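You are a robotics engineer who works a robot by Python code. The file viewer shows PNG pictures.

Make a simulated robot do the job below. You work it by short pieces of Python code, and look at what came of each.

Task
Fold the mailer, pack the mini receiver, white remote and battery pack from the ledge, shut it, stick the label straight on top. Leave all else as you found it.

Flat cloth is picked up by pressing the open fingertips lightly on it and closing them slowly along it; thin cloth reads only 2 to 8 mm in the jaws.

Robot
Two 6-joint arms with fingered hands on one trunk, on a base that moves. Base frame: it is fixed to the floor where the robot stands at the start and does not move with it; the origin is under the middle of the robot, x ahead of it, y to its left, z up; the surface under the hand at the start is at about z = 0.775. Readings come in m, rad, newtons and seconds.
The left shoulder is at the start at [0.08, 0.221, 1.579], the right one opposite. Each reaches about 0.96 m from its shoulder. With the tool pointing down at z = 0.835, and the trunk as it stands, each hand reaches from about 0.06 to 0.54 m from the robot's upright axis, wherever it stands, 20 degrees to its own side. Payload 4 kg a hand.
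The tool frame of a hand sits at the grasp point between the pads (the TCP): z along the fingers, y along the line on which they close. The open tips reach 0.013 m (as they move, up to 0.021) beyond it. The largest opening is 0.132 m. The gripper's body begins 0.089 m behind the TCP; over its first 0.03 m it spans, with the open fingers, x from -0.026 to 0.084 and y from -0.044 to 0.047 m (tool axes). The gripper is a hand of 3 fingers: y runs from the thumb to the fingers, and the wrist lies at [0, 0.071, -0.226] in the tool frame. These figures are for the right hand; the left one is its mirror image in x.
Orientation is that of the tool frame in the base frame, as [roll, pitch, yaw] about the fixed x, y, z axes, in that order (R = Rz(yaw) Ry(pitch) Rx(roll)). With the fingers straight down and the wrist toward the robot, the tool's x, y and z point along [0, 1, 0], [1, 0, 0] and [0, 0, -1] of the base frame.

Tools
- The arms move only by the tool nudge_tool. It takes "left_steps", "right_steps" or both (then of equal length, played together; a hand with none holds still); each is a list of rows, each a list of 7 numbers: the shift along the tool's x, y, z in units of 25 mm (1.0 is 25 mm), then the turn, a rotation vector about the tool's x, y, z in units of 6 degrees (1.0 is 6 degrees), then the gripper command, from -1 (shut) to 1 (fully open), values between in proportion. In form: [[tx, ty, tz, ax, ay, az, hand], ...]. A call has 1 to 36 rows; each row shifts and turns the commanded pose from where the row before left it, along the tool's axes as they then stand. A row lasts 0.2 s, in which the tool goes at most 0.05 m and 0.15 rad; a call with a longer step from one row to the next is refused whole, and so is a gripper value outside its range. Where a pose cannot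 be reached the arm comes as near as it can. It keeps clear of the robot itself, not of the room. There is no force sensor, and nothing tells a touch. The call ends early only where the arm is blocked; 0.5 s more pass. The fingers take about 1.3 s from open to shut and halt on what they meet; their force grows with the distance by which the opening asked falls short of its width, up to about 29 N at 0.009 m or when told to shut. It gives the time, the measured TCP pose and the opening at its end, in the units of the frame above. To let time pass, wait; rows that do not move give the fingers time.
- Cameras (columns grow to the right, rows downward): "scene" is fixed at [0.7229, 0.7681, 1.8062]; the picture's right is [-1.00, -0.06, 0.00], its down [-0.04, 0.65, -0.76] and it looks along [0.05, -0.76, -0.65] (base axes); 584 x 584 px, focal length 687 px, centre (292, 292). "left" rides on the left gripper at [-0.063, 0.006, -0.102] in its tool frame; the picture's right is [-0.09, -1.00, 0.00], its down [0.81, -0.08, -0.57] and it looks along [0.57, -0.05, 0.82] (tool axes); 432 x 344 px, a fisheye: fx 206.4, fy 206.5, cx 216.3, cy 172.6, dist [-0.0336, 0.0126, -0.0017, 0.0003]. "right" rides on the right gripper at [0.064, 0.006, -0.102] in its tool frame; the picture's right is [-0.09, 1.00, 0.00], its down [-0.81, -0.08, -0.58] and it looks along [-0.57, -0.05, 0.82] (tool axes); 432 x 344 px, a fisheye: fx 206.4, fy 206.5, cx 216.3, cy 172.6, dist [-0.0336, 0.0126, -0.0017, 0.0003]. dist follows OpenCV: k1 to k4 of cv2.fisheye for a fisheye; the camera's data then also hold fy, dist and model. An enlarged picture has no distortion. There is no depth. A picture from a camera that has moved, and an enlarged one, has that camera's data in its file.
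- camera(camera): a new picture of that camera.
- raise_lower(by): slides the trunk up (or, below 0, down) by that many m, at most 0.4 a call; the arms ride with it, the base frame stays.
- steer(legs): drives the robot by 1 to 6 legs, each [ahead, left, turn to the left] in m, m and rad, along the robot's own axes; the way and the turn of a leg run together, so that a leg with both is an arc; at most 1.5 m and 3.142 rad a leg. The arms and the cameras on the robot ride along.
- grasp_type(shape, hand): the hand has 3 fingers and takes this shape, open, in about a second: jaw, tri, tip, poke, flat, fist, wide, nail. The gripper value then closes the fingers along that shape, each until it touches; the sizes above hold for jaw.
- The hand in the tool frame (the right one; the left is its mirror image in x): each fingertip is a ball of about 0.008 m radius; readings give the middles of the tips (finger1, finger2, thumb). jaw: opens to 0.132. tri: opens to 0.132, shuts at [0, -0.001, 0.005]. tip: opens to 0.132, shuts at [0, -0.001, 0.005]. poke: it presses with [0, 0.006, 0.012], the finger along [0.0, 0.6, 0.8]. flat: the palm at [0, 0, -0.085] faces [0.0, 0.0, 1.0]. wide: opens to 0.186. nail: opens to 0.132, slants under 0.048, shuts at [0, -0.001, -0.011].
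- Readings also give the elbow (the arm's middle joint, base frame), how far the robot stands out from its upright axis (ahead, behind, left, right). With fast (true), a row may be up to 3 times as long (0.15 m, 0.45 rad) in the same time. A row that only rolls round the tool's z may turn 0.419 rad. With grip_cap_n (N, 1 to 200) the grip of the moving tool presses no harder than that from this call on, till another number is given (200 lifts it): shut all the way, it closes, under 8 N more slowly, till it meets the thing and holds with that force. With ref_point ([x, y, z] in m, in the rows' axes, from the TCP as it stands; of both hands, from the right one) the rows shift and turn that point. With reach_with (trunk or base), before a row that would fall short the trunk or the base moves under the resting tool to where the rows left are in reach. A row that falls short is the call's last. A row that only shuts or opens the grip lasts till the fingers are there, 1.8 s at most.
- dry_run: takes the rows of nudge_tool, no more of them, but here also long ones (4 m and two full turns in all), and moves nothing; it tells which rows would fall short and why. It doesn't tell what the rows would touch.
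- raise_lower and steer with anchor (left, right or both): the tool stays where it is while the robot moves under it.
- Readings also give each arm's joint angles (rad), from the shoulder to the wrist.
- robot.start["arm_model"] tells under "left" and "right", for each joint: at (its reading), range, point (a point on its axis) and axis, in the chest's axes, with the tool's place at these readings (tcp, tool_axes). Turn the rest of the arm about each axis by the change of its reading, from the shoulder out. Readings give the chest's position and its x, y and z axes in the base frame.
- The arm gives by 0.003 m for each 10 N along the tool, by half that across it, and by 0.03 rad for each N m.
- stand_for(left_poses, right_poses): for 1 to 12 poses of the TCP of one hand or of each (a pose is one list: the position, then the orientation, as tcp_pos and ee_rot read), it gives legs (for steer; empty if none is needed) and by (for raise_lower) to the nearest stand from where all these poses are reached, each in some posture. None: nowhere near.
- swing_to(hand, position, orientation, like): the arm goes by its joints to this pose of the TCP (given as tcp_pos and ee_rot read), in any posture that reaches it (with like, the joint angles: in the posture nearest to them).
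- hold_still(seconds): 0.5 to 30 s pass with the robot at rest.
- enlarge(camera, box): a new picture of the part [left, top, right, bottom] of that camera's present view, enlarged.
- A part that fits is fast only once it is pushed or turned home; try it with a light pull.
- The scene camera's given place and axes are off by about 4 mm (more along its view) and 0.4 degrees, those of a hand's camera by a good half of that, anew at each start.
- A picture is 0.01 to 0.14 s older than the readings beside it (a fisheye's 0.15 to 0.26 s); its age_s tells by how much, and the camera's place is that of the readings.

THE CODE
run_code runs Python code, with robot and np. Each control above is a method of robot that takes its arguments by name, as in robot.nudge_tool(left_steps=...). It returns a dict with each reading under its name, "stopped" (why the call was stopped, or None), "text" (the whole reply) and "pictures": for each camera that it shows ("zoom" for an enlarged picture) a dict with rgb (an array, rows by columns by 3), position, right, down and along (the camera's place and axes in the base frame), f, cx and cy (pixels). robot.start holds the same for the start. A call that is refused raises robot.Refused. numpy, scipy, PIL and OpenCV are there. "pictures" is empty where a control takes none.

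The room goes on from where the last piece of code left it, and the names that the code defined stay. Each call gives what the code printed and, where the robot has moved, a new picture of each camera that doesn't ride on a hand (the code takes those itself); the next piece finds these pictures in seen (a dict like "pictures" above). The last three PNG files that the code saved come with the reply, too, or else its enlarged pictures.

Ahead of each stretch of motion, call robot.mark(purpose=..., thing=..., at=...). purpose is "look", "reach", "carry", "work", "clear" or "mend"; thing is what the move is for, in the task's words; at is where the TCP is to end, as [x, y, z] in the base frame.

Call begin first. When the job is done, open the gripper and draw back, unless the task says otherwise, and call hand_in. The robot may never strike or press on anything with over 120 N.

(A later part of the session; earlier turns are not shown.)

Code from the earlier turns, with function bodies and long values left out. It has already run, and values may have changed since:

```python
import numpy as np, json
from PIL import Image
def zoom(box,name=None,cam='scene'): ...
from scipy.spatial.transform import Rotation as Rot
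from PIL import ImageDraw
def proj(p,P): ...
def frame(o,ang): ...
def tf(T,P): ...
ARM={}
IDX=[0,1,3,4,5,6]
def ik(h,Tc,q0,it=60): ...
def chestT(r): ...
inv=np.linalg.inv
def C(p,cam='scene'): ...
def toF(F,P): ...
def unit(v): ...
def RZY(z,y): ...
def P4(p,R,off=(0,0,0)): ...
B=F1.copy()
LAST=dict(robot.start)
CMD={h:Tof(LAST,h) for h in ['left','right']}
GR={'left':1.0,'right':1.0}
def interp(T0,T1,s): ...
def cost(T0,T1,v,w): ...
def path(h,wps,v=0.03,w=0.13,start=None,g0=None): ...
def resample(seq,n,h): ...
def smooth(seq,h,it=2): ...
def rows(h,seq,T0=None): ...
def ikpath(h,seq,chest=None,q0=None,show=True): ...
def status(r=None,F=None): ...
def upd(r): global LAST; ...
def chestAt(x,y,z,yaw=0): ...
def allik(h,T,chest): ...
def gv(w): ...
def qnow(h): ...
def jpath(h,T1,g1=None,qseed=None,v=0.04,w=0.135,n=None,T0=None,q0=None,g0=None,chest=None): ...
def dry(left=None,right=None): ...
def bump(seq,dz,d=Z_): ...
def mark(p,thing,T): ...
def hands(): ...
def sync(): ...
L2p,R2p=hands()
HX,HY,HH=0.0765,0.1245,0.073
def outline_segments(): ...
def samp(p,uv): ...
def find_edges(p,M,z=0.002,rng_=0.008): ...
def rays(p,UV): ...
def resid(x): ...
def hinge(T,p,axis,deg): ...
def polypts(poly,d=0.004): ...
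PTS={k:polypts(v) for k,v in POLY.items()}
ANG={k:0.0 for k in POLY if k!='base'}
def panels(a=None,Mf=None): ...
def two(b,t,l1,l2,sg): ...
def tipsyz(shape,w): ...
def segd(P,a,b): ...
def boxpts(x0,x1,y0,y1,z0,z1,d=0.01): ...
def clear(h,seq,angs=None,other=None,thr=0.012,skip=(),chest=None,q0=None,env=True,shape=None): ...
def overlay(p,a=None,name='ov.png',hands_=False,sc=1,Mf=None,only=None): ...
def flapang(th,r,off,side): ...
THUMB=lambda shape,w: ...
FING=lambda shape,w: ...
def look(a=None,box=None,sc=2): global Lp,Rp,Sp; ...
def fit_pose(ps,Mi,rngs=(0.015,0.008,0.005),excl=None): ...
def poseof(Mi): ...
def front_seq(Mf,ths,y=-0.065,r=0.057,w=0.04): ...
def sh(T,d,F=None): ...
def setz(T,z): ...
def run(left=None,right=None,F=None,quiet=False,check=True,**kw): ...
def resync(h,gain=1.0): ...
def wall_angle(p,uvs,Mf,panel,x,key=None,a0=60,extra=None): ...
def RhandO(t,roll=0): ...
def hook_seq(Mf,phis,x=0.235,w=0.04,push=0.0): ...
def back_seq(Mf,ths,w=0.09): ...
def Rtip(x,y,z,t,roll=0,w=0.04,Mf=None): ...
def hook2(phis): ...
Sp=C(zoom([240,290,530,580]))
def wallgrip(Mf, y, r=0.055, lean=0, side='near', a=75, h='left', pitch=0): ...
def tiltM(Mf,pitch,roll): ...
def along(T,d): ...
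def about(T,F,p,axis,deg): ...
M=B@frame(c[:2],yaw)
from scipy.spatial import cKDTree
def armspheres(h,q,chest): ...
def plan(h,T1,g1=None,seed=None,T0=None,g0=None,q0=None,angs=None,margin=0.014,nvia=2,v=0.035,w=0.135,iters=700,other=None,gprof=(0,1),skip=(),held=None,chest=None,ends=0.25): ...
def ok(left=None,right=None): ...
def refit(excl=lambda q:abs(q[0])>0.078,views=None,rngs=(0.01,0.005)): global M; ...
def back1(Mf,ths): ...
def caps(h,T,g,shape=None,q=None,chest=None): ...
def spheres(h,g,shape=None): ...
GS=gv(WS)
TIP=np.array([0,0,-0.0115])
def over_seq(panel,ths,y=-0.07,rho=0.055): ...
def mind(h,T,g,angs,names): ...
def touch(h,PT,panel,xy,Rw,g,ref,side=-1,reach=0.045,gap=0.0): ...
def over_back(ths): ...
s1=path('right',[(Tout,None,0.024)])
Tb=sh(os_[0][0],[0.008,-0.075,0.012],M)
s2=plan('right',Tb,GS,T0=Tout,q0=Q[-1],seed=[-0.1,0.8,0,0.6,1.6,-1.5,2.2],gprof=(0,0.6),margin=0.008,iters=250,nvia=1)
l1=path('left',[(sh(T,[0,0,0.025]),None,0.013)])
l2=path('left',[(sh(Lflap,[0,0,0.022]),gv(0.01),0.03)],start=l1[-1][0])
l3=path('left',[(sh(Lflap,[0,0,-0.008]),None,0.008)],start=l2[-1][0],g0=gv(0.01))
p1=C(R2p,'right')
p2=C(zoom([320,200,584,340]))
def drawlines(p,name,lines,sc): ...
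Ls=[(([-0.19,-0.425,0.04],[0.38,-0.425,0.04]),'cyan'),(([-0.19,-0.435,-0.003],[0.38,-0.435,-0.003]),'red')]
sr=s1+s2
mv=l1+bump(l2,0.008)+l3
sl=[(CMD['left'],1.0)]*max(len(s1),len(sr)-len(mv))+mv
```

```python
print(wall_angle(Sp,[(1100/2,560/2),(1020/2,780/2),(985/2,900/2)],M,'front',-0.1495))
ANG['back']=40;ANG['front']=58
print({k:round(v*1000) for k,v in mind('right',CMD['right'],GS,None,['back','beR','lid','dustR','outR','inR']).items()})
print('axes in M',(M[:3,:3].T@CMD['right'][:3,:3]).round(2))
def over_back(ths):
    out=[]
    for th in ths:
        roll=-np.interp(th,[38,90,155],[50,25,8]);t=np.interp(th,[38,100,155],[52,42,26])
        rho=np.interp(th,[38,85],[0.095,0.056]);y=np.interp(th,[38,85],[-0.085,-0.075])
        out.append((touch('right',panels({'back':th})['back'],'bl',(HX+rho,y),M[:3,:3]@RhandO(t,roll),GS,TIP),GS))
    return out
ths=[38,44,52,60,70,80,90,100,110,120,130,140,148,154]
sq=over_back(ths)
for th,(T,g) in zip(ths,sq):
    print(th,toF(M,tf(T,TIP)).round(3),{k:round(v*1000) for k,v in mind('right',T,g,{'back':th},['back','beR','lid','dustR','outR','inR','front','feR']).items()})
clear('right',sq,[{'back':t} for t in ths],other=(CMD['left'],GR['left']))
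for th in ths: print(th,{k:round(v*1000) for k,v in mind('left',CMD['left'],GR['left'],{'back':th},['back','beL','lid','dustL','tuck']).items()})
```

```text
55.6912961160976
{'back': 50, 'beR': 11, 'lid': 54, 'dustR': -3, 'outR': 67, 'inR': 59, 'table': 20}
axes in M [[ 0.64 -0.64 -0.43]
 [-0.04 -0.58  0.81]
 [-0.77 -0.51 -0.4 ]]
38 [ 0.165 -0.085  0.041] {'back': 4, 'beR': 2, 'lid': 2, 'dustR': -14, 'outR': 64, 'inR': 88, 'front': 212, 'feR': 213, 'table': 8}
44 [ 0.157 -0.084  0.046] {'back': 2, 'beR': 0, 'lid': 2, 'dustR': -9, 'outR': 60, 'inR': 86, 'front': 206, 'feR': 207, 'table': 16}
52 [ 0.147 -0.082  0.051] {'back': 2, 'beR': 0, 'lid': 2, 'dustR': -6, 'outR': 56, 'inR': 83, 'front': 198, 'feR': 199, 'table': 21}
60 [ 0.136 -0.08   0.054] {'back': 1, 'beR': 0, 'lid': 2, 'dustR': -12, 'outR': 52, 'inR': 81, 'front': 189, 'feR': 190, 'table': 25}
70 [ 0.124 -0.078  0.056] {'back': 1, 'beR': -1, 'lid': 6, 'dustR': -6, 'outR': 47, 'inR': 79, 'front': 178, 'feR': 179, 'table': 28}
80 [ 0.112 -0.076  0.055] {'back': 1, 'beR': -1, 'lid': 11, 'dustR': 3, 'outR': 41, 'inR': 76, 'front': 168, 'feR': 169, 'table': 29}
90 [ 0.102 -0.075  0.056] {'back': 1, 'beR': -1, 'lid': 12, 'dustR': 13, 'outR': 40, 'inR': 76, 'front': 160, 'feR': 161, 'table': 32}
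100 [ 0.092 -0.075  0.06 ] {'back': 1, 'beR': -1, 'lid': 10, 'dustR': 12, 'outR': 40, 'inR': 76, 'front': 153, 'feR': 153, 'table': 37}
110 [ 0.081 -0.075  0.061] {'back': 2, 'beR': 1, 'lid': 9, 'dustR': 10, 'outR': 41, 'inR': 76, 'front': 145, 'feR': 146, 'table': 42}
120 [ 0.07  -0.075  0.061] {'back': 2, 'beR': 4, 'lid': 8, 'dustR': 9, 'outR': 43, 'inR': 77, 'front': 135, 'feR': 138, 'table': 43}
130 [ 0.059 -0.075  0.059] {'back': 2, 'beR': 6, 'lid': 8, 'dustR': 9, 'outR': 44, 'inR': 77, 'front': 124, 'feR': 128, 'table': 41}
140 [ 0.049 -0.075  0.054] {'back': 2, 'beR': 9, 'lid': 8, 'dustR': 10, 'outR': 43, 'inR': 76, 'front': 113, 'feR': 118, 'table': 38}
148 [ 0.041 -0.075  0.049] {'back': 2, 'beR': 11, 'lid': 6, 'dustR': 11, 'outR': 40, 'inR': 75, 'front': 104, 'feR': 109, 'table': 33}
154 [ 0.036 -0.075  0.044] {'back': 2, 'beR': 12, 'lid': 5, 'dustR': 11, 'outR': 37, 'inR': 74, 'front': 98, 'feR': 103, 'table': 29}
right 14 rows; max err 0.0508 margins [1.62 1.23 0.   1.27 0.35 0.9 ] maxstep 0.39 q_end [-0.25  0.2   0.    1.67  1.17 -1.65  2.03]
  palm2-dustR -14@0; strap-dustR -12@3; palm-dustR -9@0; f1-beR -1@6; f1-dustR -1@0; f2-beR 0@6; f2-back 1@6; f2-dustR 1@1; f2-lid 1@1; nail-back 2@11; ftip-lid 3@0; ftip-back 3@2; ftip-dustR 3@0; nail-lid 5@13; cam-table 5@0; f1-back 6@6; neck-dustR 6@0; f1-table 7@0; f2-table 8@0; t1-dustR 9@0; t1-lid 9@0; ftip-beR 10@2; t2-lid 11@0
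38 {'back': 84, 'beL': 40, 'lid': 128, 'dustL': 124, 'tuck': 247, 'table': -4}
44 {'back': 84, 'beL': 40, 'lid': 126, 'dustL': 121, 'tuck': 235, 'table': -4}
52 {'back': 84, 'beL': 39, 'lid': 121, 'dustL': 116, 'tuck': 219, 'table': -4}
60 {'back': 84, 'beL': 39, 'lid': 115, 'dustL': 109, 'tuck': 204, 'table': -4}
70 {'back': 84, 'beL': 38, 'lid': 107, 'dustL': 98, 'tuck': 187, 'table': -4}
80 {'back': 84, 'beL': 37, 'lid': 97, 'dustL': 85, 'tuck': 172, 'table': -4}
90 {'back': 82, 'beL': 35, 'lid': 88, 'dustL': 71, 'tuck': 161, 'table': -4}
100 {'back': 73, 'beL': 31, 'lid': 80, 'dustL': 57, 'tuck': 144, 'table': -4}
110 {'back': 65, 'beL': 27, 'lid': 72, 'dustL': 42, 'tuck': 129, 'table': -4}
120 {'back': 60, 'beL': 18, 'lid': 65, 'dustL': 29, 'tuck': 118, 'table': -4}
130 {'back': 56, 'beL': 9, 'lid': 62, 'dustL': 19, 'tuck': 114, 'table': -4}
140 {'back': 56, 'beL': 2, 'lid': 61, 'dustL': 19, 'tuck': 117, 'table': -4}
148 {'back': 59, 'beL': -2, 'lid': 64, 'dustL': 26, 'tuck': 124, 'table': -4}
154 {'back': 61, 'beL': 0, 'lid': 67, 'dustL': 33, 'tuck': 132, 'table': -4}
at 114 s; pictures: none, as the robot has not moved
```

```python
print(IDX,ARM['right']['rng'].round(2).tolist(),ARM['left']['rng'].round(2).tolist())
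print(toF(B,chestT(LAST)[:3,3]),LAST['left_joint angles'],LAST['right_joint angles'])
for dz in (0,0.04,0.08,0.12):
    ch=chestT(LAST).copy();ch[2,3]+=dz
    print('dz',dz)
    Q,E=ikpath('right',[(CMD['right'],GS)]+sq,chest=ch);print((E*1000).round().tolist(),Q[:,3].round(2).tolist())
    Q,E=ikpath('left',[(CMD['left'],GS)],chest=ch)
    fs=over_seq('front',[50,60,80,100,120,140,154])
    Q,E=ikpath('right',fs,chest=ch);print((E*1000).round().tolist(),Q[:,3].round(2).tolist())
```

```text
[0, 1, 3, 4, 5, 6] [[-1.87, 1.87], [-1.15, 2.16], [0.0, 0.0], [0.22, 2.57], [-2.86, 2.86], [-2.01, 2.01], [-3.0, 3.0]] [[-1.87, 1.87], [-1.15, 2.16], [0.0, 0.0], [0.22, 2.57], [-2.86, 2.86], [-2.01, 2.01], [-3.0, 3.0]]
[-0.5363 -0.1362  0.4948] [0.812, -0.164, 0.0, 2.044, 1.201, -1.955, 1.18] [0.054, 0.71, 0.0, 0.579, 1.559, -1.688, 2.159]
dz 0
right 15 rows; max err 0.0508 margins [1.62 1.23 0.   1.27 0.32 0.9 ] maxstep 0.39 q_end [-0.25  0.2   0.    1.67  1.17 -1.65  2.03]
[0.0, 51.0, 6.0, 0.0, 0.0, 0.0, 0.0, 0.0, 0.0, 0.0, 0.0, 0.0, 0.0, 0.0, 0.0] [0.47, 0.22, 0.22, 0.62, 0.79, 0.95, 1.08, 1.19, 1.28, 1.37, 1.45, 1.53, 1.6, 1.64, 1.67]
left 1 rows; max err 0.0000 margins [1.06 1.   0.55 1.66 0.06 1.82] maxstep 0.00 q_end [ 0.81 -0.15  0.    2.02  1.2  -1.95  1.18]
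right 7 rows; max err 0.0000 margins [1.59 0.69 0.48 1.26 0.37 1.22] maxstep 0.36 q_end [-0.27 -0.11  0.    2.    1.19 -1.51  1.78]
[0.0, 0.0, 0.0, 0.0, 0.0, 0.0, 0.0] [1.92, 1.98, 2.06, 2.08, 2.09, 2.05, 2.0]
dz 0.04
right 15 rows; max err 0.1231 margins [1.62 1.19 0.   1.27 0.36 1.04] maxstep 0.28 q_end [-0.25  0.19  0.    1.58  1.16 -1.61  1.92]
[61.0, 123.0, 86.0, 31.0, 0.0, 0.0, 0.0, 0.0, 0.0, 0.0, 0.0, 0.0, 0.0, 0.0, 0.0] [0.22, 0.22, 0.22, 0.22, 0.51, 0.76, 0.92, 1.05, 1.16, 1.26, 1.35, 1.43, 1.5, 1.55, 1.58]
left 1 rows; max err 0.0000 margins [1.06 0.99 0.65 1.71 0.1  1.94] maxstep 0.00 q_end [ 0.81 -0.16  0.    1.91  1.16 -1.9   1.06]
right 7 rows; max err 0.0000 margins [1.59 0.72 0.59 1.26 0.36 1.33] maxstep 0.36 q_end [-0.27 -0.13  0.    1.9   1.2  -1.47  1.67]
[0.0, 0.0, 0.0, 0.0, 0.0, 0.0, 0.0] [1.78, 1.84, 1.93, 1.97, 1.98, 1.95, 1.9]
dz 0.08
right 15 rows; max err 0.1883 margins [1.62 1.16 0.   1.26 0.41 1.15] maxstep 0.30 q_end [-0.25  0.18  0.    1.46  1.16 -1.56  1.82]
[136.0, 188.0, 156.0, 111.0, 61.0, 0.0, 0.0, 0.0, 0.0, 0.0, 0.0, 0.0, 0.0, 0.0, 0.0] [0.22, 0.22, 0.22, 0.22, 0.22, 0.39, 0.69, 0.87, 1.0, 1.11, 1.22, 1.3, 1.38, 1.43, 1.46]
left 1 rows; max err 0.0000 margins [1.06 0.99 0.77 1.74 0.15 2.05] maxstep 0.00 q_end [ 0.81 -0.17  0.    1.8   1.12 -1.85  0.95]
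right 7 rows; max err 0.0000 margins [1.59 0.75 0.71 1.27 0.36 1.44] maxstep 0.35 q_end [-0.27 -0.13  0.    1.79  1.21 -1.43  1.56]
[0.0, 0.0, 0.0, 0.0, 0.0, 0.0, 0.0] [1.63, 1.7, 1.8, 1.84, 1.86, 1.83, 1.79]
dz 0.12
right 15 rows; max err 0.2486 margins [1.62 1.14 0.   1.25 0.45 1.27] maxstep 0.36 q_end [-0.25  0.19  0.    1.33  1.16 -1.51  1.71]
[203.0, 249.0, 221.0, 182.0, 140.0, 85.0, 23.0, 0.0, 0.0, 0.0, 0.0, 0.0, 0.0, 0.0, 0.0] [0.22, 0.22, 0.22, 0.22, 0.22, 0.22, 0.22, 0.59, 0.78, 0.93, 1.06, 1.16, 1.24, 1.3, 1.33]
left 1 rows; max err 0.0000 margins [1.06 1.   0.89 1.77 0.2  2.16] maxstep 0.00 q_end [ 0.81 -0.15  0.    1.67  1.1  -1.8   0.84]
right 7 rows; max err 0.0000 margins [1.59 0.8  0.84 1.28 0.36 1.55] maxstep 0.35 q_end [-0.27 -0.12  0.    1.66  1.23 -1.39  1.45]
[0.0, 0.0, 0.0, 0.0, 0.0, 0.0, 0.0] [1.47, 1.54, 1.65, 1.7, 1.73, 1.71, 1.66]
at 114 s; pictures: none, as the robot has not moved
```

```python
ch=chestT(LAST);q0=np.array(LAST['right_joint angles'])
for th in (38,45,55):
  res=[]
  for t in (45,52,58,64,70):
    for roll in (-20,-30,-40,-50):
        for rho,y in ((0.066,-0.105),(0.08,-0.10),(0.09,-0.095)):
            T=touch('right',panels({'back':th})['back'],'bl',(HX+rho,y),M[:3,:3]@RhandO(t,roll),GS,TIP)
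            q,e=ik('right',inv(ch)@T,q0,100)
            m=mind('right',T,GS,{'back':th},['back','beR','lid','dustR'])
            if e<1e-3 and q[3]>0.45 and m['table']>0.006: res.append((min(m['beR'],m['dustR'],0.002),t,roll,rho,round(q[3],2),{k:round(v*1000) for k,v in m.items()}))
  res.sort(key=lambda r:-r[0]);print(th)
  for r in res[:6]: print('  ',r[1:])
```

```text
38
   (45, -30, 0.09, np.float64(0.59), {'back': 9, 'beR': 9, 'lid': -10, 'dustR': -27, 'table': 10})
45
   (64, -40, 0.09, np.float64(0.62), {'back': 2, 'beR': 1, 'lid': 2, 'dustR': -13, 'table': 8})
   (58, -40, 0.09, np.float64(0.6), {'back': 1, 'beR': 1, 'lid': 2, 'dustR': -13, 'table': 12})
   (52, -40, 0.08, np.float64(0.6), {'back': 1, 'beR': 0, 'lid': 2, 'dustR': -14, 'table': 10})
   (52, -40, 0.09, np.float64(0.58), {'back': 1, 'beR': 0, 'lid': 2, 'dustR': -15, 'table': 17})
   (45, -40, 0.08, np.float64(0.56), {'back': 1, 'beR': 0, 'lid': 2, 'dustR': -19, 'table': 16})
   (45, -40, 0.09, np.float64(0.53), {'back': 3, 'beR': 2, 'lid': 2, 'dustR': -21, 'table': 23})
55
   (64, -40, 0.08, np.float64(0.76), {'back': 2, 'beR': -1, 'lid': 4, 'dustR': 1, 'table': 11})
   (58, -40, 0.08, np.float64(0.75), {'back': 1, 'beR': -1, 'lid': 3, 'dustR': 1, 'table': 16})
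   (52, -40, 0.08, np.float64(0.74), {'back': 1, 'beR': -1, 'lid': 3, 'dustR': 0, 'table': 21})
   (64, -40, 0.09, np.float64(0.77), {'back': 1, 'beR': -1, 'lid': 2, 'dustR': 0, 'table': 20})
   (58, -40, 0.09, np.float64(0.76), {'back': 1, 'beR': -2, 'lid': 2, 'dustR': -1, 'table': 25})
   (45, -40, 0.066, np.float64(0.73), {'back': 2, 'beR': -1, 'lid': 8, 'dustR': -2, 'table': 15})
at 114 s; pictures: none, as the robot has not moved
```

```python
def near(h,T,g,angs,panel,thr=0.012):
    PT=panels(angs)[panel];out=[]
    for n,a,b,r in caps(h,T,g):
        P=a+(b-a)*np.linspace(0,1,9)[:,None];Q=toF(PT,P);d,i=cKDTree(PTS[panel]).query(Q);k=d.argmin()
        if d[k]-r<thr: out.append((n,round((d[k]-r)*1000),(Q[k]*1000).round().astype(int).tolist(),unit(PTS[panel][i[k]]-Q[k]).round(2).tolist()))
    return out
for p in ('dustR','beR'): print(p,near('right',CMD['right'],GS,None,p,0.02))
def ob(th,t,roll,rho,y): return touch('right',panels({'back':th})['back'],'bl',(HX+rho,y),M[:3,:3]@RhandO(t,roll),GS,TIP)
T55=ob(55,58,-42,0.082,-0.095)
print(toF(M,tf(T55,TIP)),toF(M,tf(CMD['right'],TIP)))
for s in np.linspace(0,1,6):
    T=interp(CMD['right'],T55,s)
    for th in range(40,64,2):
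        m=mind('right',T,GS,{'back':th},['back','beR','lid','dustR'])
        if min(m[k] for k in ('back','beR','lid','dustR'))>0: break
    print(round(s,1),th,{k:round(v*1000) for k,v in m.items()},near('right',T,GS,{'back':th},'dustR',0.004),near('right',T,GS,{'back':th},'beR',0.004))
```

```text
dustR [('t1', -3, [232, -177, -8], [-0.07, 0.09, 0.99]), ('t2', -2, [215, -177, -8], [-0.01, 0.1, 1.0]), ('ttip', 3, [199, -177, -8], [0.46, 0.58, 0.68]), ('nail', 17, [170, -169, -3], [0.63, 0.76, 0.17])]
beR [('nail', 18, [152, -181, -15], [-0.59, 0.24, 0.77]), ('f2', 17, [155, -207, 5], [-0.84, 0.51, -0.2]), ('ftip', 14, [159, -189, 5], [-0.87, 0.45, -0.21]), ('nail', 11, [152, -180, 1], [-0.84, 0.54, -0.06])]
[ 0.1437 -0.095   0.0531] [ 0.1505 -0.1834  0.0523]
0.0 42 {'back': 51, 'beR': 11, 'lid': 55, 'dustR': 2, 'table': 20} [('t1', 2, [231, -177, -13], [-0.02, 0.06, 1.0]), ('t2', 3, [215, -177, -13], [0.02, 0.06, 1.0])] []
0.2 44 {'back': 35, 'beR': 5, 'lid': 38, 'dustR': 4, 'table': 21} [] []
0.4 50 {'back': 22, 'beR': 1, 'lid': 26, 'dustR': 10, 'table': 20} [] [('f1', 3, [140, -204, -5], [-0.57, 0.74, 0.34]), ('f2', 1, [151, -172, -7], [-0.68, 0.28, 0.68]), ('ftip', 2, [151, -172, -7], [-0.68, 0.28, 0.68]), ('nail', 4, [150, -144, -2], [-0.86, -0.17, 0.48])]
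0.6 56 {'back': 9, 'beR': 1, 'lid': 16, 'dustR': 8, 'table': 19} [] [('f1', 1, [137, -186, -11], [-0.13, -0.02, 0.99]), ('f2', 2, [137, -186, -11], [-0.13, -0.02, 0.99])]
0.8 56 {'back': 6, 'beR': 0, 'lid': 7, 'dustR': 6, 'table': 18} [] [('f1', 0, [135, -168, -11], [0.01, -0.14, 0.99]), ('f2', 1, [135, -168, -11], [0.01, -0.14, 0.99])]
1.0 56 {'back': 3, 'beR': 0, 'lid': 5, 'dustR': 4, 'table': 17} [] [('f1', 0, [134, -150, -10], [0.19, 0.05, 0.98]), ('f2', 1, [134, -150, -10], [0.19, 0.05, 0.98])]
at 114 s; pictures: none, as the robot has not moved
```

```python
def probe(seq):
    for i,(T,g) in enumerate(seq):
        for th in np.arange(40,160,1.0):
            m=mind('right',T,GS,{'back':th},['back','beR','lid','dustR'])
            if min(m[k] for k in ('back','beR','lid','dustR'))>0: break
        print(i,th,'tbl',round(m['table']*1000),[(p,n[0],n[1],n[3]) for p in ('dustR','beR','lid','back') for n in near('right',T,GS,{'back':th},p,0.002)][:3])
Tv=M@P4([0.158,-0.140,0.042],RhandO(55,-44),TIP)
T55=ob(55,56,-42,0.082,-0.095)
s0=path('right',[(Tv,GS,0.016),(T55,GS,0.016)])
probe(s0);Q,E=ikpath('right',s0);print(Q[:,3].round(2))
def over_back(ths):
    out=[]
    for th in ths:
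        roll=-np.interp(th,[55,90,155],[42,25,8]);t=np.interp(th,[55,100,155],[56,44,26])
        rho=np.interp(th,[55,85],[0.082,0.056]);y=np.interp(th,[55,95],[-0.095,-0.07])
        out.append((ob(th,t,roll,rho,y),GS))
    return out
ths=[65,77,90,102,114,126,138,147,153]
sq=over_back(ths);probe(sq);ok(right=s0+sq)
```

```text
0 41.0 tbl 17 [('dustR', 't1', 1, [0.05, -0.03, 1.0])]
1 40.0 tbl 13 [('dustR', 't1', 0, [-0.03, -0.14, 0.99])]
2 40.0 tbl 9 []
3 44.0 tbl 11 [('dustR', 'palm', 2, [0.0, 0.79, 0.61]), ('beR', 'f1', 1, [-0.21, 0.12, 0.97]), ('beR', 'f2', 1, [-0.04, -0.0, 1.0])]
4 49.0 tbl 14 [('dustR', 'palm', 2, [0.0, 0.45, 0.9]), ('beR', 'f1', 2, [0.16, 0.02, 0.99])]
5 52.0 tbl 16 [('dustR', 'palm', 1, [0.0, 0.09, 1.0]), ('beR', 'f1', 0, [-0.08, 0.08, 0.99]), ('beR', 'f2', 1, [-0.08, 0.08, 0.99])]
6 56.0 tbl 19 [('beR', 'f1', 0, [0.01, 0.14, 0.99]), ('beR', 'f2', 1, [0.01, 0.14, 0.99])]
right 7 rows; max err 0.0033 margins [1.78 1.3  0.   1.21 0.34 0.92] maxstep 0.23 q_end [-0.09  0.62  0.    0.72  1.65 -1.57  2.08]
[0.42 0.35 0.22 0.46 0.57 0.65 0.72]
0 68.0 tbl 23 [('dustR', 'strap', 1, [0.01, 0.74, 0.67]), ('beR', 'f1', 2, [0.09, 0.02, 1.0])]
1 79.0 tbl 25 [('beR', 'f1', 1, [-0.15, 0.18, 0.97]), ('beR', 'f2', 2, [-0.15, 0.18, 0.97])]
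2 92.0 tbl 29 [('beR', 'f1', 0, [-0.0, -0.11, 0.99]), ('beR', 'f2', 1, [-0.0, -0.11, 0.99])]
3 104.0 tbl 37 [('beR', 'f1', 1, [-0.15, 0.04, 0.99]), ('beR', 'f2', 2, [-0.15, 0.04, 0.99])]
4 40.0 tbl 42 []
5 40.0 tbl 42 []
6 40.0 tbl 38 []
7 40.0 tbl 34 []
8 40.0 tbl 29 []
['every row is in reach']
at 114 s; pictures: scene
```

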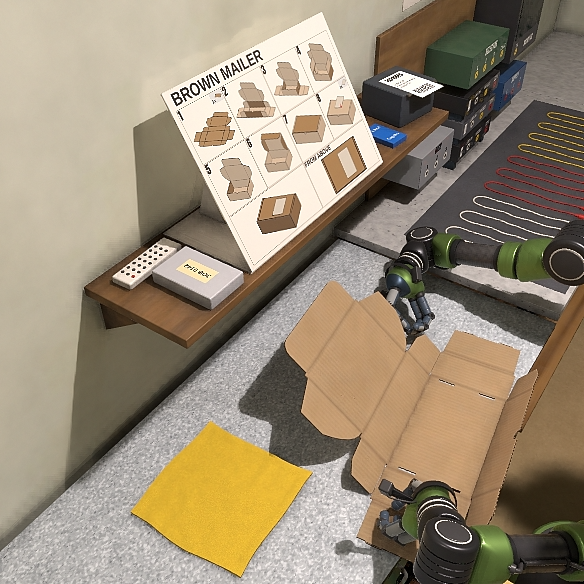

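```python
Tv=M@P4([0.157,-0.140,0.042],RhandO(55,-41.5),TIP)
s0=path('right',[(Tv,GS,0.02),(T55,GS,0.02)])
full=path('right',[(T,g,0.022) for T,g in sq],start=T55,g0=GS)
Q,E=ikpath('right',s0+full);print(Q[:,3].round(2))
clear('right',sq,[{'back':t} for t in ths],other=(CMD['left'],GR['left']))
Lp1=sh(CMD['left'],[0,0,-0.004])
assert E.max()<0.002
mark('work','mailer back wall',sq[-1][0])
run(left=[(Lp1,GR['left'])],right=[(CMD['right'],GS)]+s0+full,F=M)
look({'back':153},box=[290,300,584,584])
```

```text
right 15 rows; max err 0.0000 margins [1.61 1.36 0.16 1.21 0.33 0.92] maxstep 0.16 q_end [-0.26  0.21  0.    1.67  1.17 -1.64  2.03]
[0.45 0.43 0.39 0.54 0.64 0.72 0.88 1.03 1.18 1.29 1.4  1.5  1.58 1.64 1.67]
right 9 rows; max err 0.0000 margins [1.61 1.36 0.66 1.25 0.37 0.92] maxstep 0.15 q_end [-0.26  0.21  0.    1.67  1.17 -1.64  2.03]
  strap-dustR -2@0; f1-beR -1@2; f2-beR -0@2; f2-back 0@3; nail-back 2@6; f1-back 2@3; ftip-back 4@0; f2-lid 5@0; nail-lid 5@8; ftip-lid 5@0; f2-dustR 6@0; ftip-beR 6@0; ftip-dustR 7@0; palm-dustR 8@0; palm2-dustR 9@0; f1-dustR 12@5
left tcp [0.0294 0.216  0.0243] meas-cmd(mm) [-1.  -1.5  8.4] ang 0.50 w 0.0101 tips [[0.0433, 0.2287, 0.0222], [0.0216, 0.2237, 0.0117], [0.0305, 0.2016, 0.0252]]
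right tcp [ 0.0347 -0.0658  0.0356] meas-cmd(mm) [-0.2 -0.9  1. ] ang 0.45 w 0.0039 tips [[0.047, -0.08, 0.0392], [0.0238, -0.0792, 0.0439], [0.0376, -0.0612, 0.0504]]
stopped None clock 118.3
chest tilt [-0.0001  0.0011]
at 118 s; pictures: scene, s.png, l.png, r.png
```

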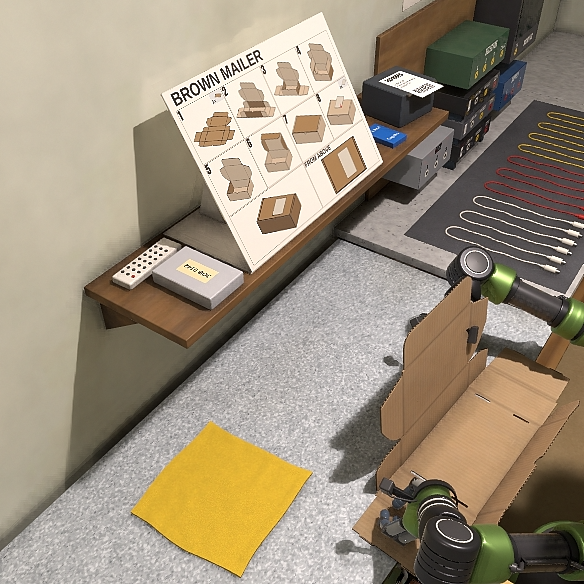

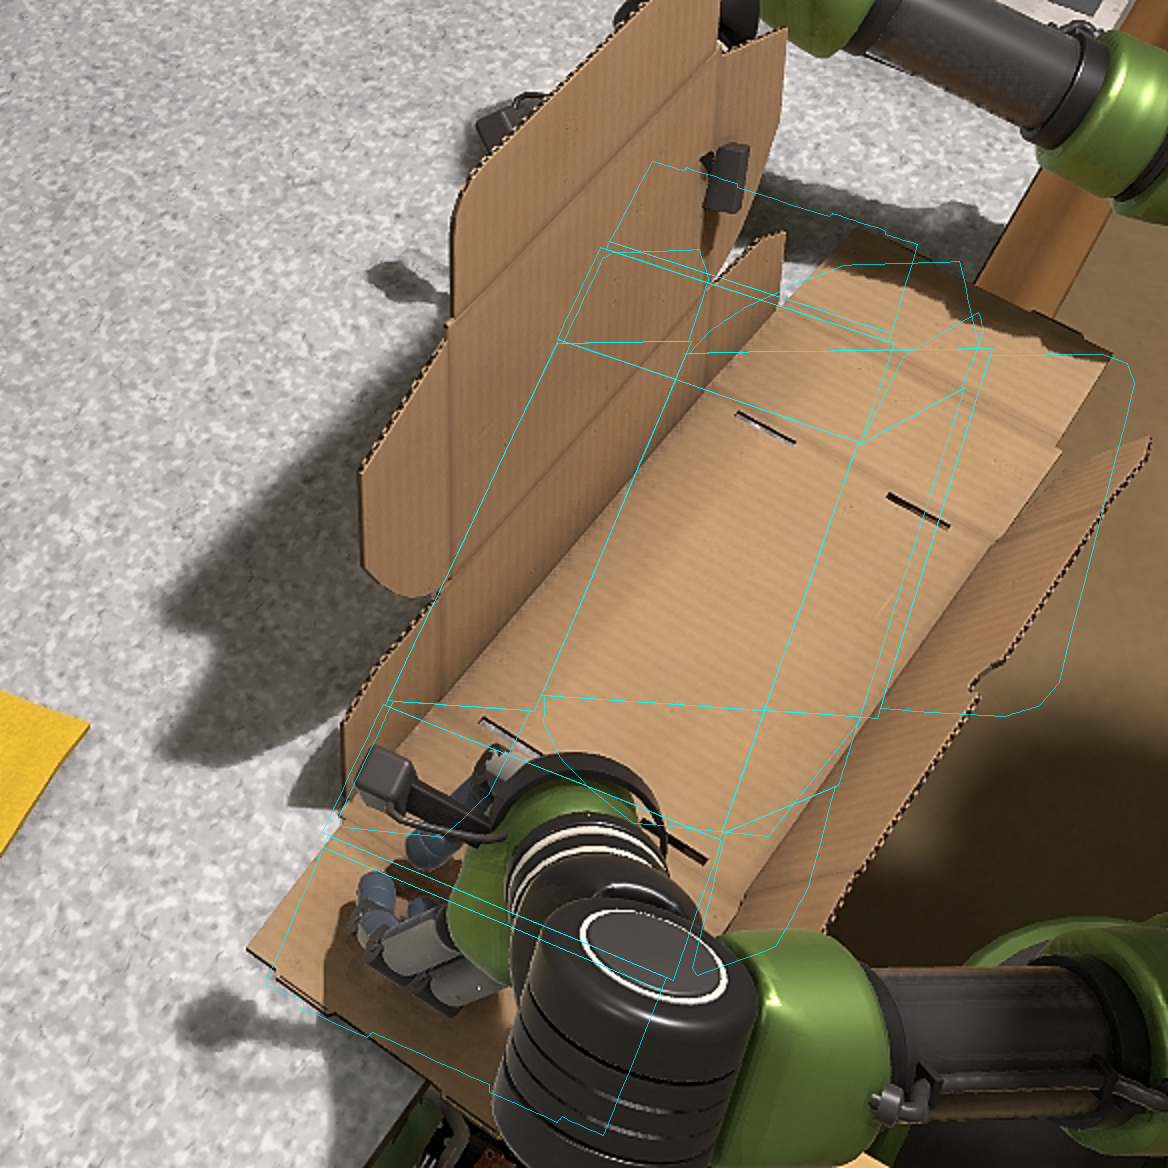

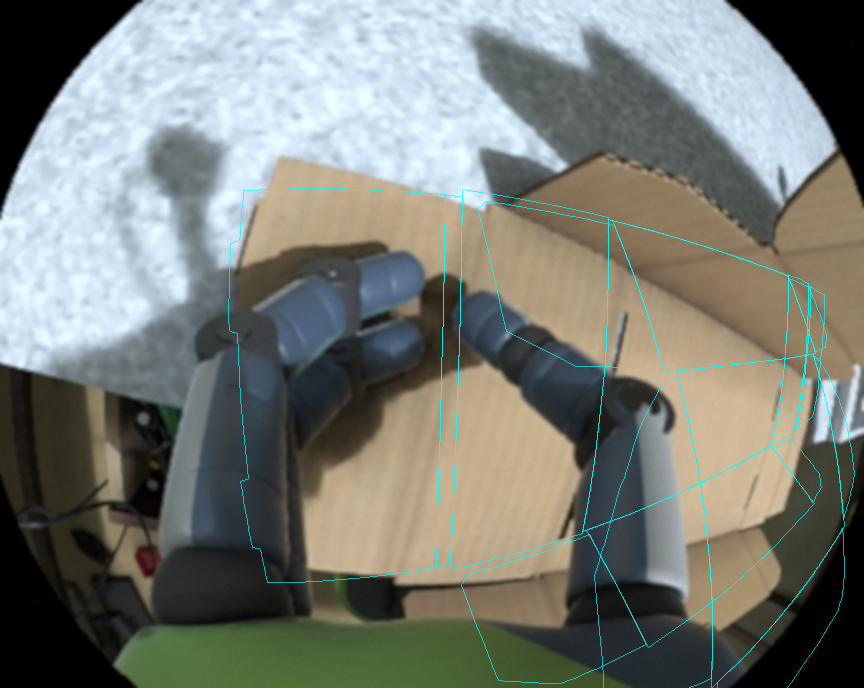

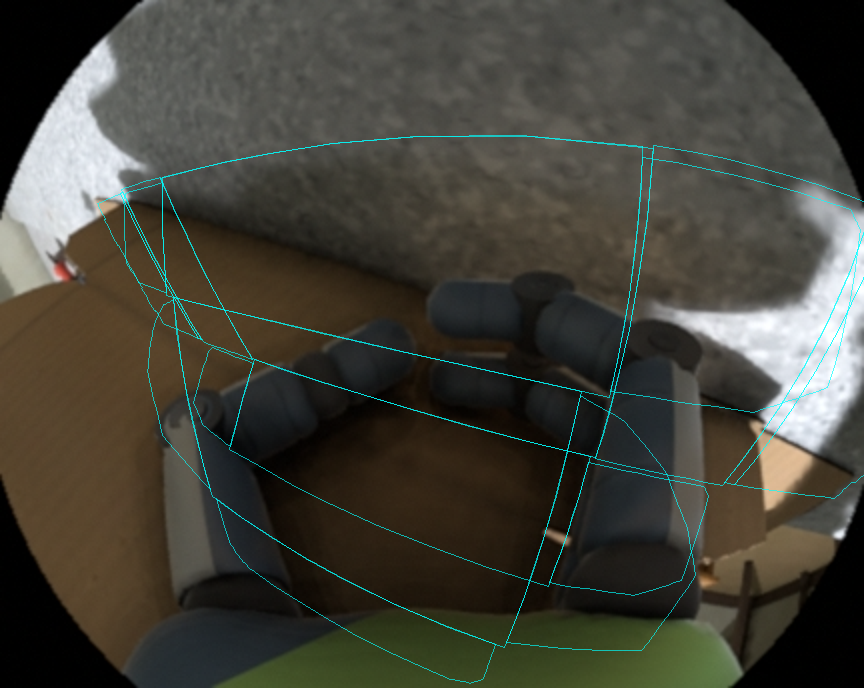

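```python
from scipy.optimize import least_squares
def fit_pts(obs,Mi,keys={},free6=False):
    # obs: (picture, panel, (x,y), (u,v)); keys: angles to fit with their start
    ks=list(keys)
    def mk(x):
        Mf=Mi@frame(x[:2],x[2]);Mf[2,3]=Mi[2,3]
        if free6: Mf=Mf@P4([0,0,x[3]],Rot.from_rotvec([x[4],x[5],0]).as_matrix())
        return Mf,dict(zip(ks,x[6:]))
    def f(x):
        Mf,a=mk(x);PT=panels(a,Mf)
        return np.r_[np.concatenate([proj(p,tf(PT[k],[q[0],q[1],q[2] if len(q)>2 else 0.0015]))-np.array(uv) for p,k,q,uv in obs]),x[3:6]*[100,10,10]]
    s=least_squares(f,np.r_[np.zeros(6),[keys[k] for k in ks]],x_scale=np.r_[.001,.001,.01,.001,.01,.01,[1]*len(ks)],loss='soft_l1')
    Mf,a=mk(s.x);print('res',f(s.x)[:-3].reshape(-1,2).round(1).tolist(),poseof(Mf),s.x[3:6].round(4),{k:round(v,1) for k,v in a.items()});return Mf,a
h2=lambda u,v:(u/2,v/2)
obs=[(Sp,'base',(0.055,-0.117),h2(737,412)),(Sp,'base',(0.025,-0.117),h2(795,441)),(Sp,'base',(-0.025,-0.117),h2(888,494)),(Sp,'base',(-0.055,-0.117),h2(948,526)),
 (Sp,'base',(0.055,0.117),h2(481,719)),(Sp,'base',(-0.055,0.117),h2(706,861)),(Sp,'inL',(0.072,0.275),h2(247,948)),(Sp,'outR',(-0.0775,-0.198),h2(1061,453)),(Sp,'inR',(-0.072,-0.275),h2(1113,354)),
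 (Sp,'dustL',(0.27,0.1765),h2(361,470)),(Sp,'dustL',(0.213,0.1765),h2(363,566)),(Sp,'dustL',(0.2925,0.1125),h2(447,335)),(Sp,'feR',(-0.132,-0.1935),h2(1150,438))]
M1,a1=fit_pts(obs,M,{'back':100,'front':56})
M2,a2=fit_pts(obs,M,{'back':100,'front':56,'lid':0},True)
M=M1;ANG.update(a1);look(box=[290,300,584,584])
```

```text
res [[0.9, 0.8], [-0.6, 1.0], [-0.0, -0.1], [-0.9, -0.5], [2.0, 0.5], [-0.5, -1.1], [-0.7, -1.5], [0.5, -2.7], [0.8, -0.8], [-1.0, 0.5], [0.1, 2.1], [-0.3, 1.2], [1.4, -0.6]] (array([-0.1631, -0.0206, -0.0005]), np.float64(-5.24)) [ 0. -0.  0.] {'back': np.float64(82.6), 'front': np.float64(52.1)}
res [[0.8, -0.1], [-0.7, 0.6], [-0.2, 0.2], [-1.1, 0.4], [2.4, 0.4], [-0.1, 0.5], [-0.2, -1.1], [-0.1, -1.7], [-0.0, -0.0], [-0.5, -0.5], [-0.2, 0.9], [0.6, -0.1], [0.5, -0.3]] (array([-0.1638, -0.0184,  0.002 ]), np.float64(-5.03)) [ 0.0025  0.0011 -0.0256] {'back': np.float64(79.9), 'front': np.float64(54.2), 'lid': np.float64(2.0)}
at 118 s; pictures: s.png, l.png, r.png
```

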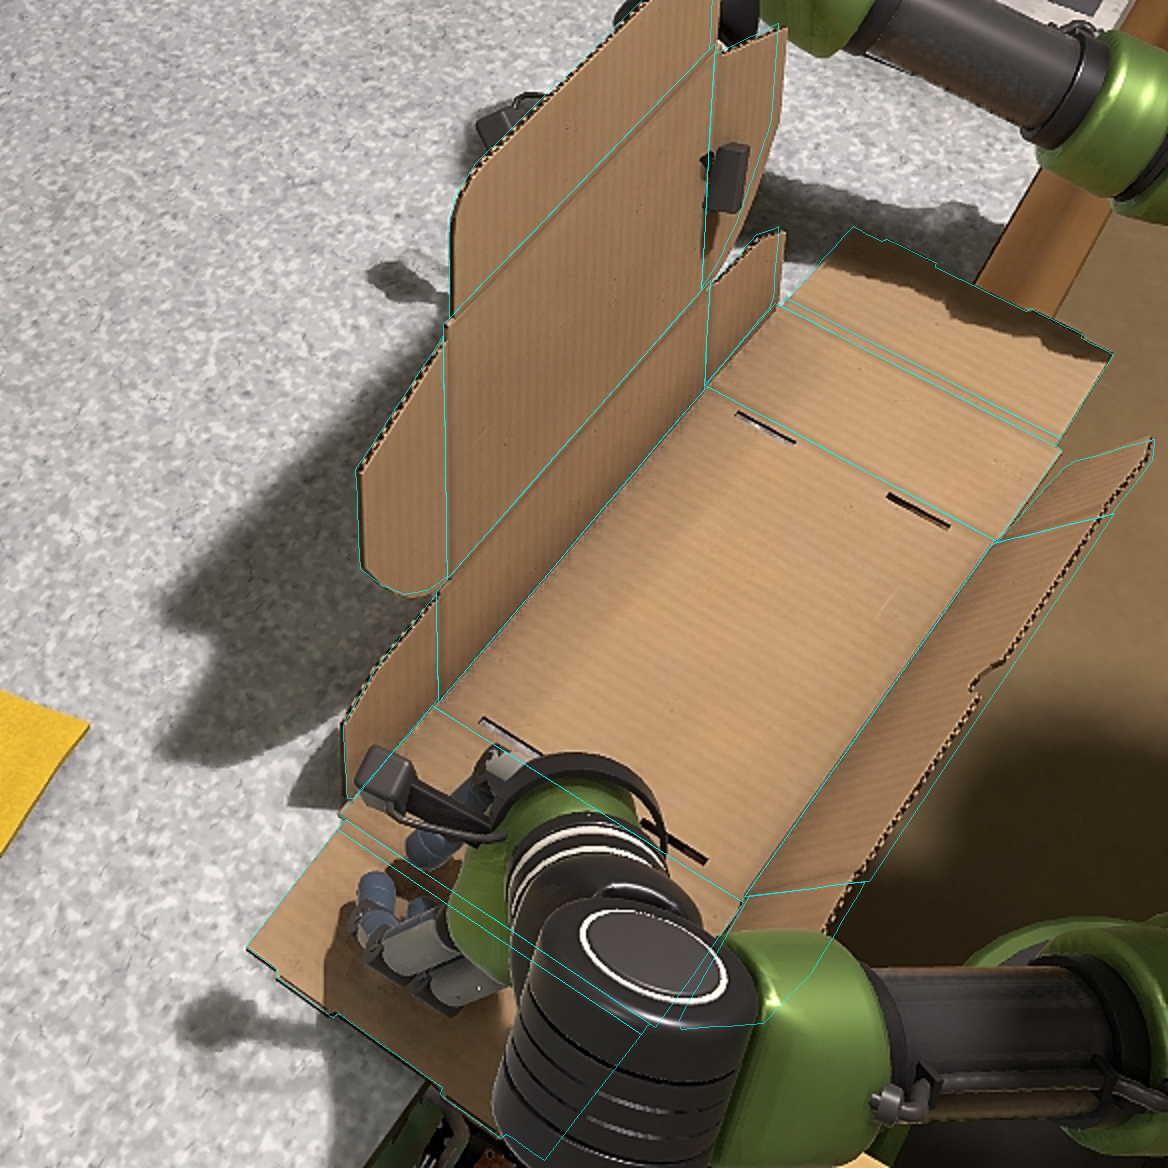

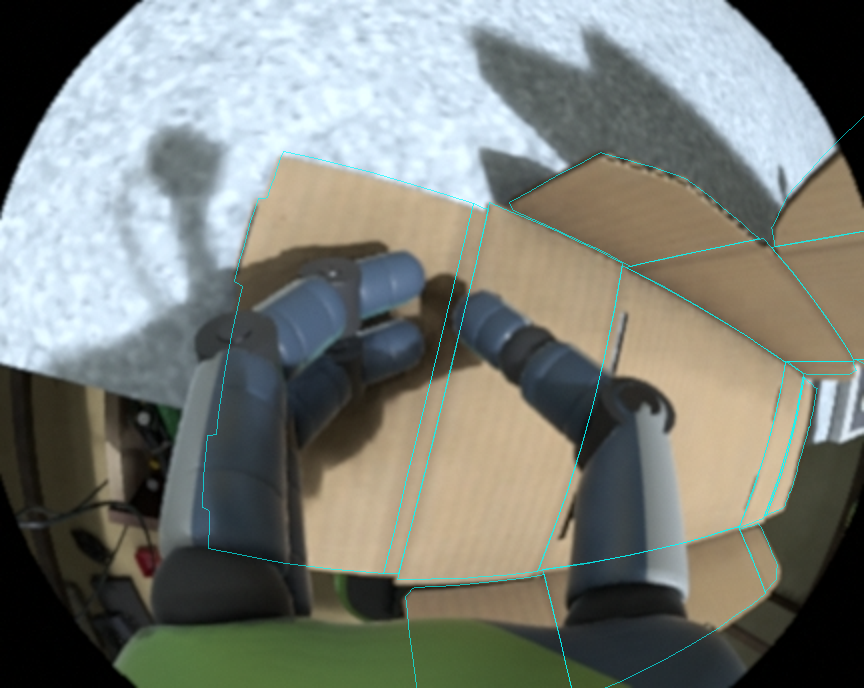

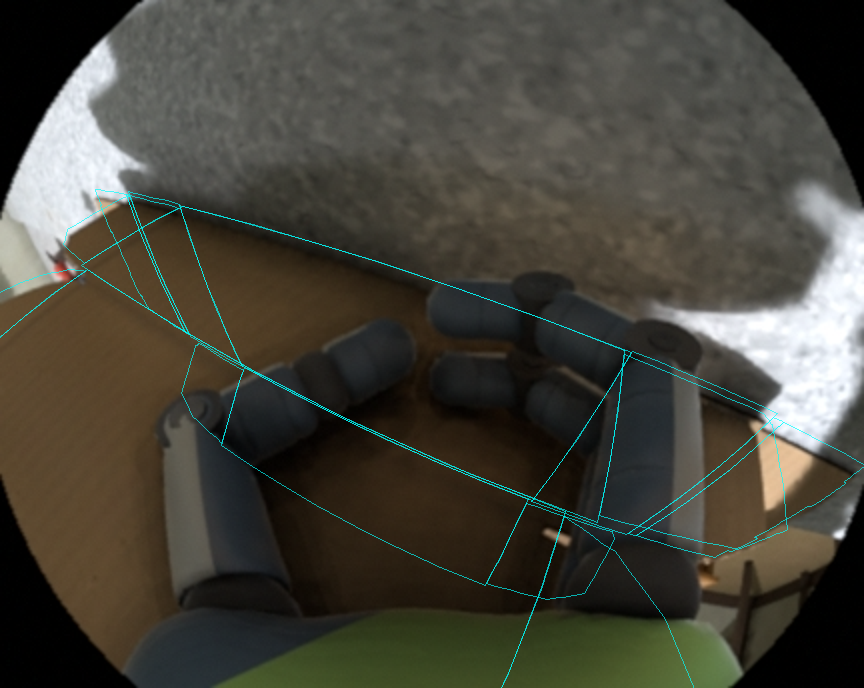

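```python
ANG['front']=55
print(toF(M,tf(CMD['right'],TIP)),near('right',CMD['right'],GS,None,'back',0.006),toF(M,tf(CMD['left'],TIP)))
print((M[:3,:3].T@CMD['right'][:3,:3]).round(2))
def over_back(ths,ys,rhos):
    out=[]
    for th,y,rho in zip(ths,ys,rhos):
        roll=-np.interp(th,[80,110,155],[26,22,10]);t=np.interp(th,[80,100,155],[36,42,26])
        out.append((ob(th,t,roll,rho,y),GS))
    return out
ths=[80,82,88,98,110,122,134,145,153];ys=[-0.04,-0.005,0.025,0.04,0.04,0.04,0.04,0.04,0.04];rhos=[0.06,0.074,0.078,0.078,0.078,0.078,0.076,0.074,0.072]
sq=over_back(ths,ys,rhos)
clear('right',sq,[{'back':t} for t in ths],other=(CMD['left'],GR['left']))
for th,(T,g) in zip(ths,sq):
    print(th,toF(M,tf(T,TIP)).round(3),[(p,n[0],n[1],n[2]) for p in ('dustR','beR','lid','back') for n in near('right',T,GS,{'back':th},p,0.0035)][:4],{k:round(v*1000) for k,v in mind('left',CMD['left'],GR['left'],{'back':th},['beL','dustL','tuck']).items()})
```

```text
[ 0.099  -0.0604  0.0447] [('f2', 1, [125, -90, -11], [-0.08, 0.02, 1.0]), ('ftip', -1, [120, -72, -7], [0.1, -0.22, 0.97]), ('nail', 1, [110, -69, -1], [-0.82, -0.29, 0.49]), ('t2', 3, [152, -38, -12], [-0.2, -0.06, 0.98]), ('ttip', 4, [148, -40, -12], [0.01, -0.13, 0.99])] [0.022  0.2204 0.0254]
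[[ 0.96  0.14 -0.23]
 [ 0.22 -0.89  0.41]
 [-0.15 -0.44 -0.88]]
right 9 rows; max err 0.0000 margins [1.3  1.23 0.72 1.55 0.59 0.63] maxstep 0.08 q_end [-0.57  0.08  0.    1.84  0.96 -1.23  2.36]
  fore-dustR -31@3; strap-dustR -1@0; strap-lid -1@0; f1-lid -1@3; f1-back -0@3; f2-lid 0@3; f2-back 1@3; nail-lid 2@8; nail-back 2@3; ftip-back 2@1; ftip-lid 3@1; wrist-dustR 3@1; f1-dustR 7@0
80 [ 0.11  -0.04   0.055] [('dustR', 'strap', -1, [244, -113, -13]), ('lid', 'strap', -1, [244, -113, -13]), ('back', 'f1', 1, [136, -101, -11]), ('back', 'f2', 2, [136, -101, -11])] {'beL': 35, 'dustL': 80, 'tuck': 180, 'table': -8}
82 [ 0.11  -0.005  0.07 ] [('dustR', 'wrist', 3, [274, -190, -63]), ('lid', 'f1', 0, [150, -66, -11]), ('lid', 'f2', 1, [150, -62, -11]), ('lid', 'ftip', 3, [148, -13, -10])] {'beL': 34, 'dustL': 77, 'tuck': 177, 'table': -8}
88 [0.103 0.025 0.077] [('lid', 'f1', 0, [153, -36, -11]), ('lid', 'f2', 1, [153, -36, -11]), ('lid', 'ftip', 3, [154, 15, -11]), ('lid', 'nail', 2, [147, 24, -3])] {'beL': 34, 'dustL': 69, 'tuck': 165, 'table': -8}
98 [0.09  0.04  0.081] [('lid', 'f1', -1, [153, -20, -10]), ('lid', 'f2', 0, [153, -20, -10]), ('lid', 'ftip', 3, [155, 28, -11]), ('lid', 'nail', 2, [150, 39, -3])] {'beL': 31, 'dustL': 56, 'tuck': 144, 'table': -8}
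110 [0.074 0.04  0.082] [('lid', 'f1', 1, [157, -21, -12]), ('lid', 'f2', 2, [157, -21, -12]), ('lid', 'nail', 2, [155, 39, -2]), ('back', 'f1', 3, [157, -21, -12])] {'beL': 26, 'dustL': 40, 'tuck': 122, 'table': -8}
122 [0.056 0.04  0.079] [('lid', 'nail', 2, [158, 38, -2])] {'beL': 15, 'dustL': 25, 'tuck': 108, 'table': -8}
134 [0.041 0.04  0.071] [('lid', 'nail', 2, [160, 37, -2])] {'beL': 4, 'dustL': 16, 'tuck': 103, 'table': -8}
145 [0.029 0.04  0.061] [('lid', 'nail', 2, [161, 36, -2])] {'beL': -3, 'dustL': 24, 'tuck': 109, 'table': -8}
153 [0.022 0.04  0.052] [('lid', 'nail', 2, [161, 36, -2])] {'beL': -2, 'dustL': 33, 'tuck': 117, 'table': -8}
at 118 s; pictures: none, as the robot has not moved
```

```python
ch=chestT(LAST);q0=np.array(LAST['right_joint angles'])
def armd(h,T,g,angs,names,q0,ch=None):
    ch=chestT(LAST) if ch is None else ch
    q,e=ik(h,inv(ch)@T,q0,100);PT=panels(angs);W=np.concatenate([tf(PT[k],PTS[k]) for k in names])
    return q,e,min(segd(W,a,b).min()-r for n,a,b,r in caps(h,T,g,None,q,ch) if n in ('fore','elbow','wrist','neck'))
for th in (85,100,115,130,145,153):
    print(th,end=': ')
    for t in (40,48,56,64):
        for roll in (-12,-24,-36):
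            best=None
            for y in (-0.04,-0.02,0,0.02,0.04):
                T=ob(th,t,roll,0.076,y);q,e,d=armd('right',T,GS,{'back':th},['dustR','lid','tuck'],q0)
                if e<1e-3 and d>0.0 and mind('right',T,GS,{'back':th},['lid'])['lid']>-0.002 and mind('right',T,GS,{'back':th},['dustR'])['dustR']>-0.003: best=y
            print((t,roll,best),end=' ')
    print()
```

```text
85: (40, -12, None) (40, -24, -0.02) (40, -36, -0.02) (48, -12, None) (48, -24, -0.02) (48, -36, 0) (56, -12, None) (56, -24, 0) (56, -36, 0) (64, -12, None) (64, -24, None) (64, -36, 0.02) 
100: (40, -12, -0.02) (40, -24, -0.02) (40, -36, 0) (48, -12, 0) (48, -24, 0) (48, -36, None) (56, -12, 0) (56, -24, 0) (56, -36, None) (64, -12, 0) (64, -24, 0.02) (64, -36, 0.02) 
115: (40, -12, 0) (40, -24, 0) (40, -36, 0.02) (48, -12, None) (48, -24, None) (48, -36, None) (56, -12, 0) (56, -24, None) (56, -36, None) (64, -12, 0.02) (64, -24, 0.02) (64, -36, None) 
130: (40, -12, 0.02) (40, -24, 0.02) (40, -36, 0.02) (48, -12, None) (48, -24, None) (48, -36, None) (56, -12, None) (56, -24, None) (56, -36, None) (64, -12, None) (64, -24, None) (64, -36, None) 
145: (40, -12, 0.04) (40, -24, 0.04) (40, -36, 0.04) (48, -12, None) (48, -24, None) (48, -36, None) (56, -12, None) (56, -24, None) (56, -36, None) (64, -12, None) (64, -24, None) (64, -36, None) 
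153: (40, -12, 0.04) (40, -24, 0.04) (40, -36, 0.04) (48, -12, None) (48, -24, None) (48, -36, 0.04) (56, -12, None) (56, -24, None) (56, -36, None) (64, -12, None) (64, -24, None) (64, -36, None)
at 118 s; pictures: none, as the robot has not moved
```

```python
ths=[80,86,98,110,122,134,145,153];ys=[-0.04,-0.018,0.0,0.012,0.02,0.02,0.02,0.02];rhos=[0.062,0.076,0.078,0.078,0.078,0.076,0.074,0.072]
ts=[33,40,40,40,38,34,30,26];ro=[-24,-34,-36,-34,-28,-22,-16,-12]
sq=[(ob(*a),GS) for a in zip(ths,ts,ro,rhos,ys)]
clear('right',sq,[{'back':t} for t in ths],other=(CMD['left'],GR['left']))
full=path('right',[(T,g,0.024) for T,g in sq]);print(len(full))
mark('work','mailer back wall',sq[-1][0])
run(right=full,F=M)
look({'back':153},box=[290,300,584,584])
```

```text
right 8 rows; max err 0.0000 margins [1.34 1.22 0.7  1.49 0.56 0.53] maxstep 0.12 q_end [-0.53  0.06  0.    1.87  0.98 -1.28  2.36]
  strap-lid -4@0; strap-dustR -3@0; f1-lid 0@1; f1-back 0@1; f2-back 1@1; f2-lid 1@1; nail-lid 2@7; fore-dustR 2@3; nail-back 2@1; ftip-back 2@0; ftip-lid 3@1; f1-dustR 7@0; wrist-dustR 8@0; f2-dustR 10@0; neck-dustR 12@0
12
left tcp [0.0274 0.2171 0.0242] meas-cmd(mm) [-0.7 -1.2  8.3] ang 0.52 w 0.0105 tips [[0.038, 0.2326, 0.0221], [0.0184, 0.2243, 0.0114], [0.0317, 0.2033, 0.0251]]
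right tcp [0.02   0.0253 0.0443] meas-cmd(mm) [0.3 0.2 3.1] ang 0.29 w 0.0038 tips [[0.0326, 0.0112, 0.0473], [0.0096, 0.0133, 0.0546], [0.0237, 0.0299, 0.0589]]
stopped None clock 121.3
chest tilt [0.0003 0.0009]
at 121 s; pictures: scene, s.png, l.png, r.png
```

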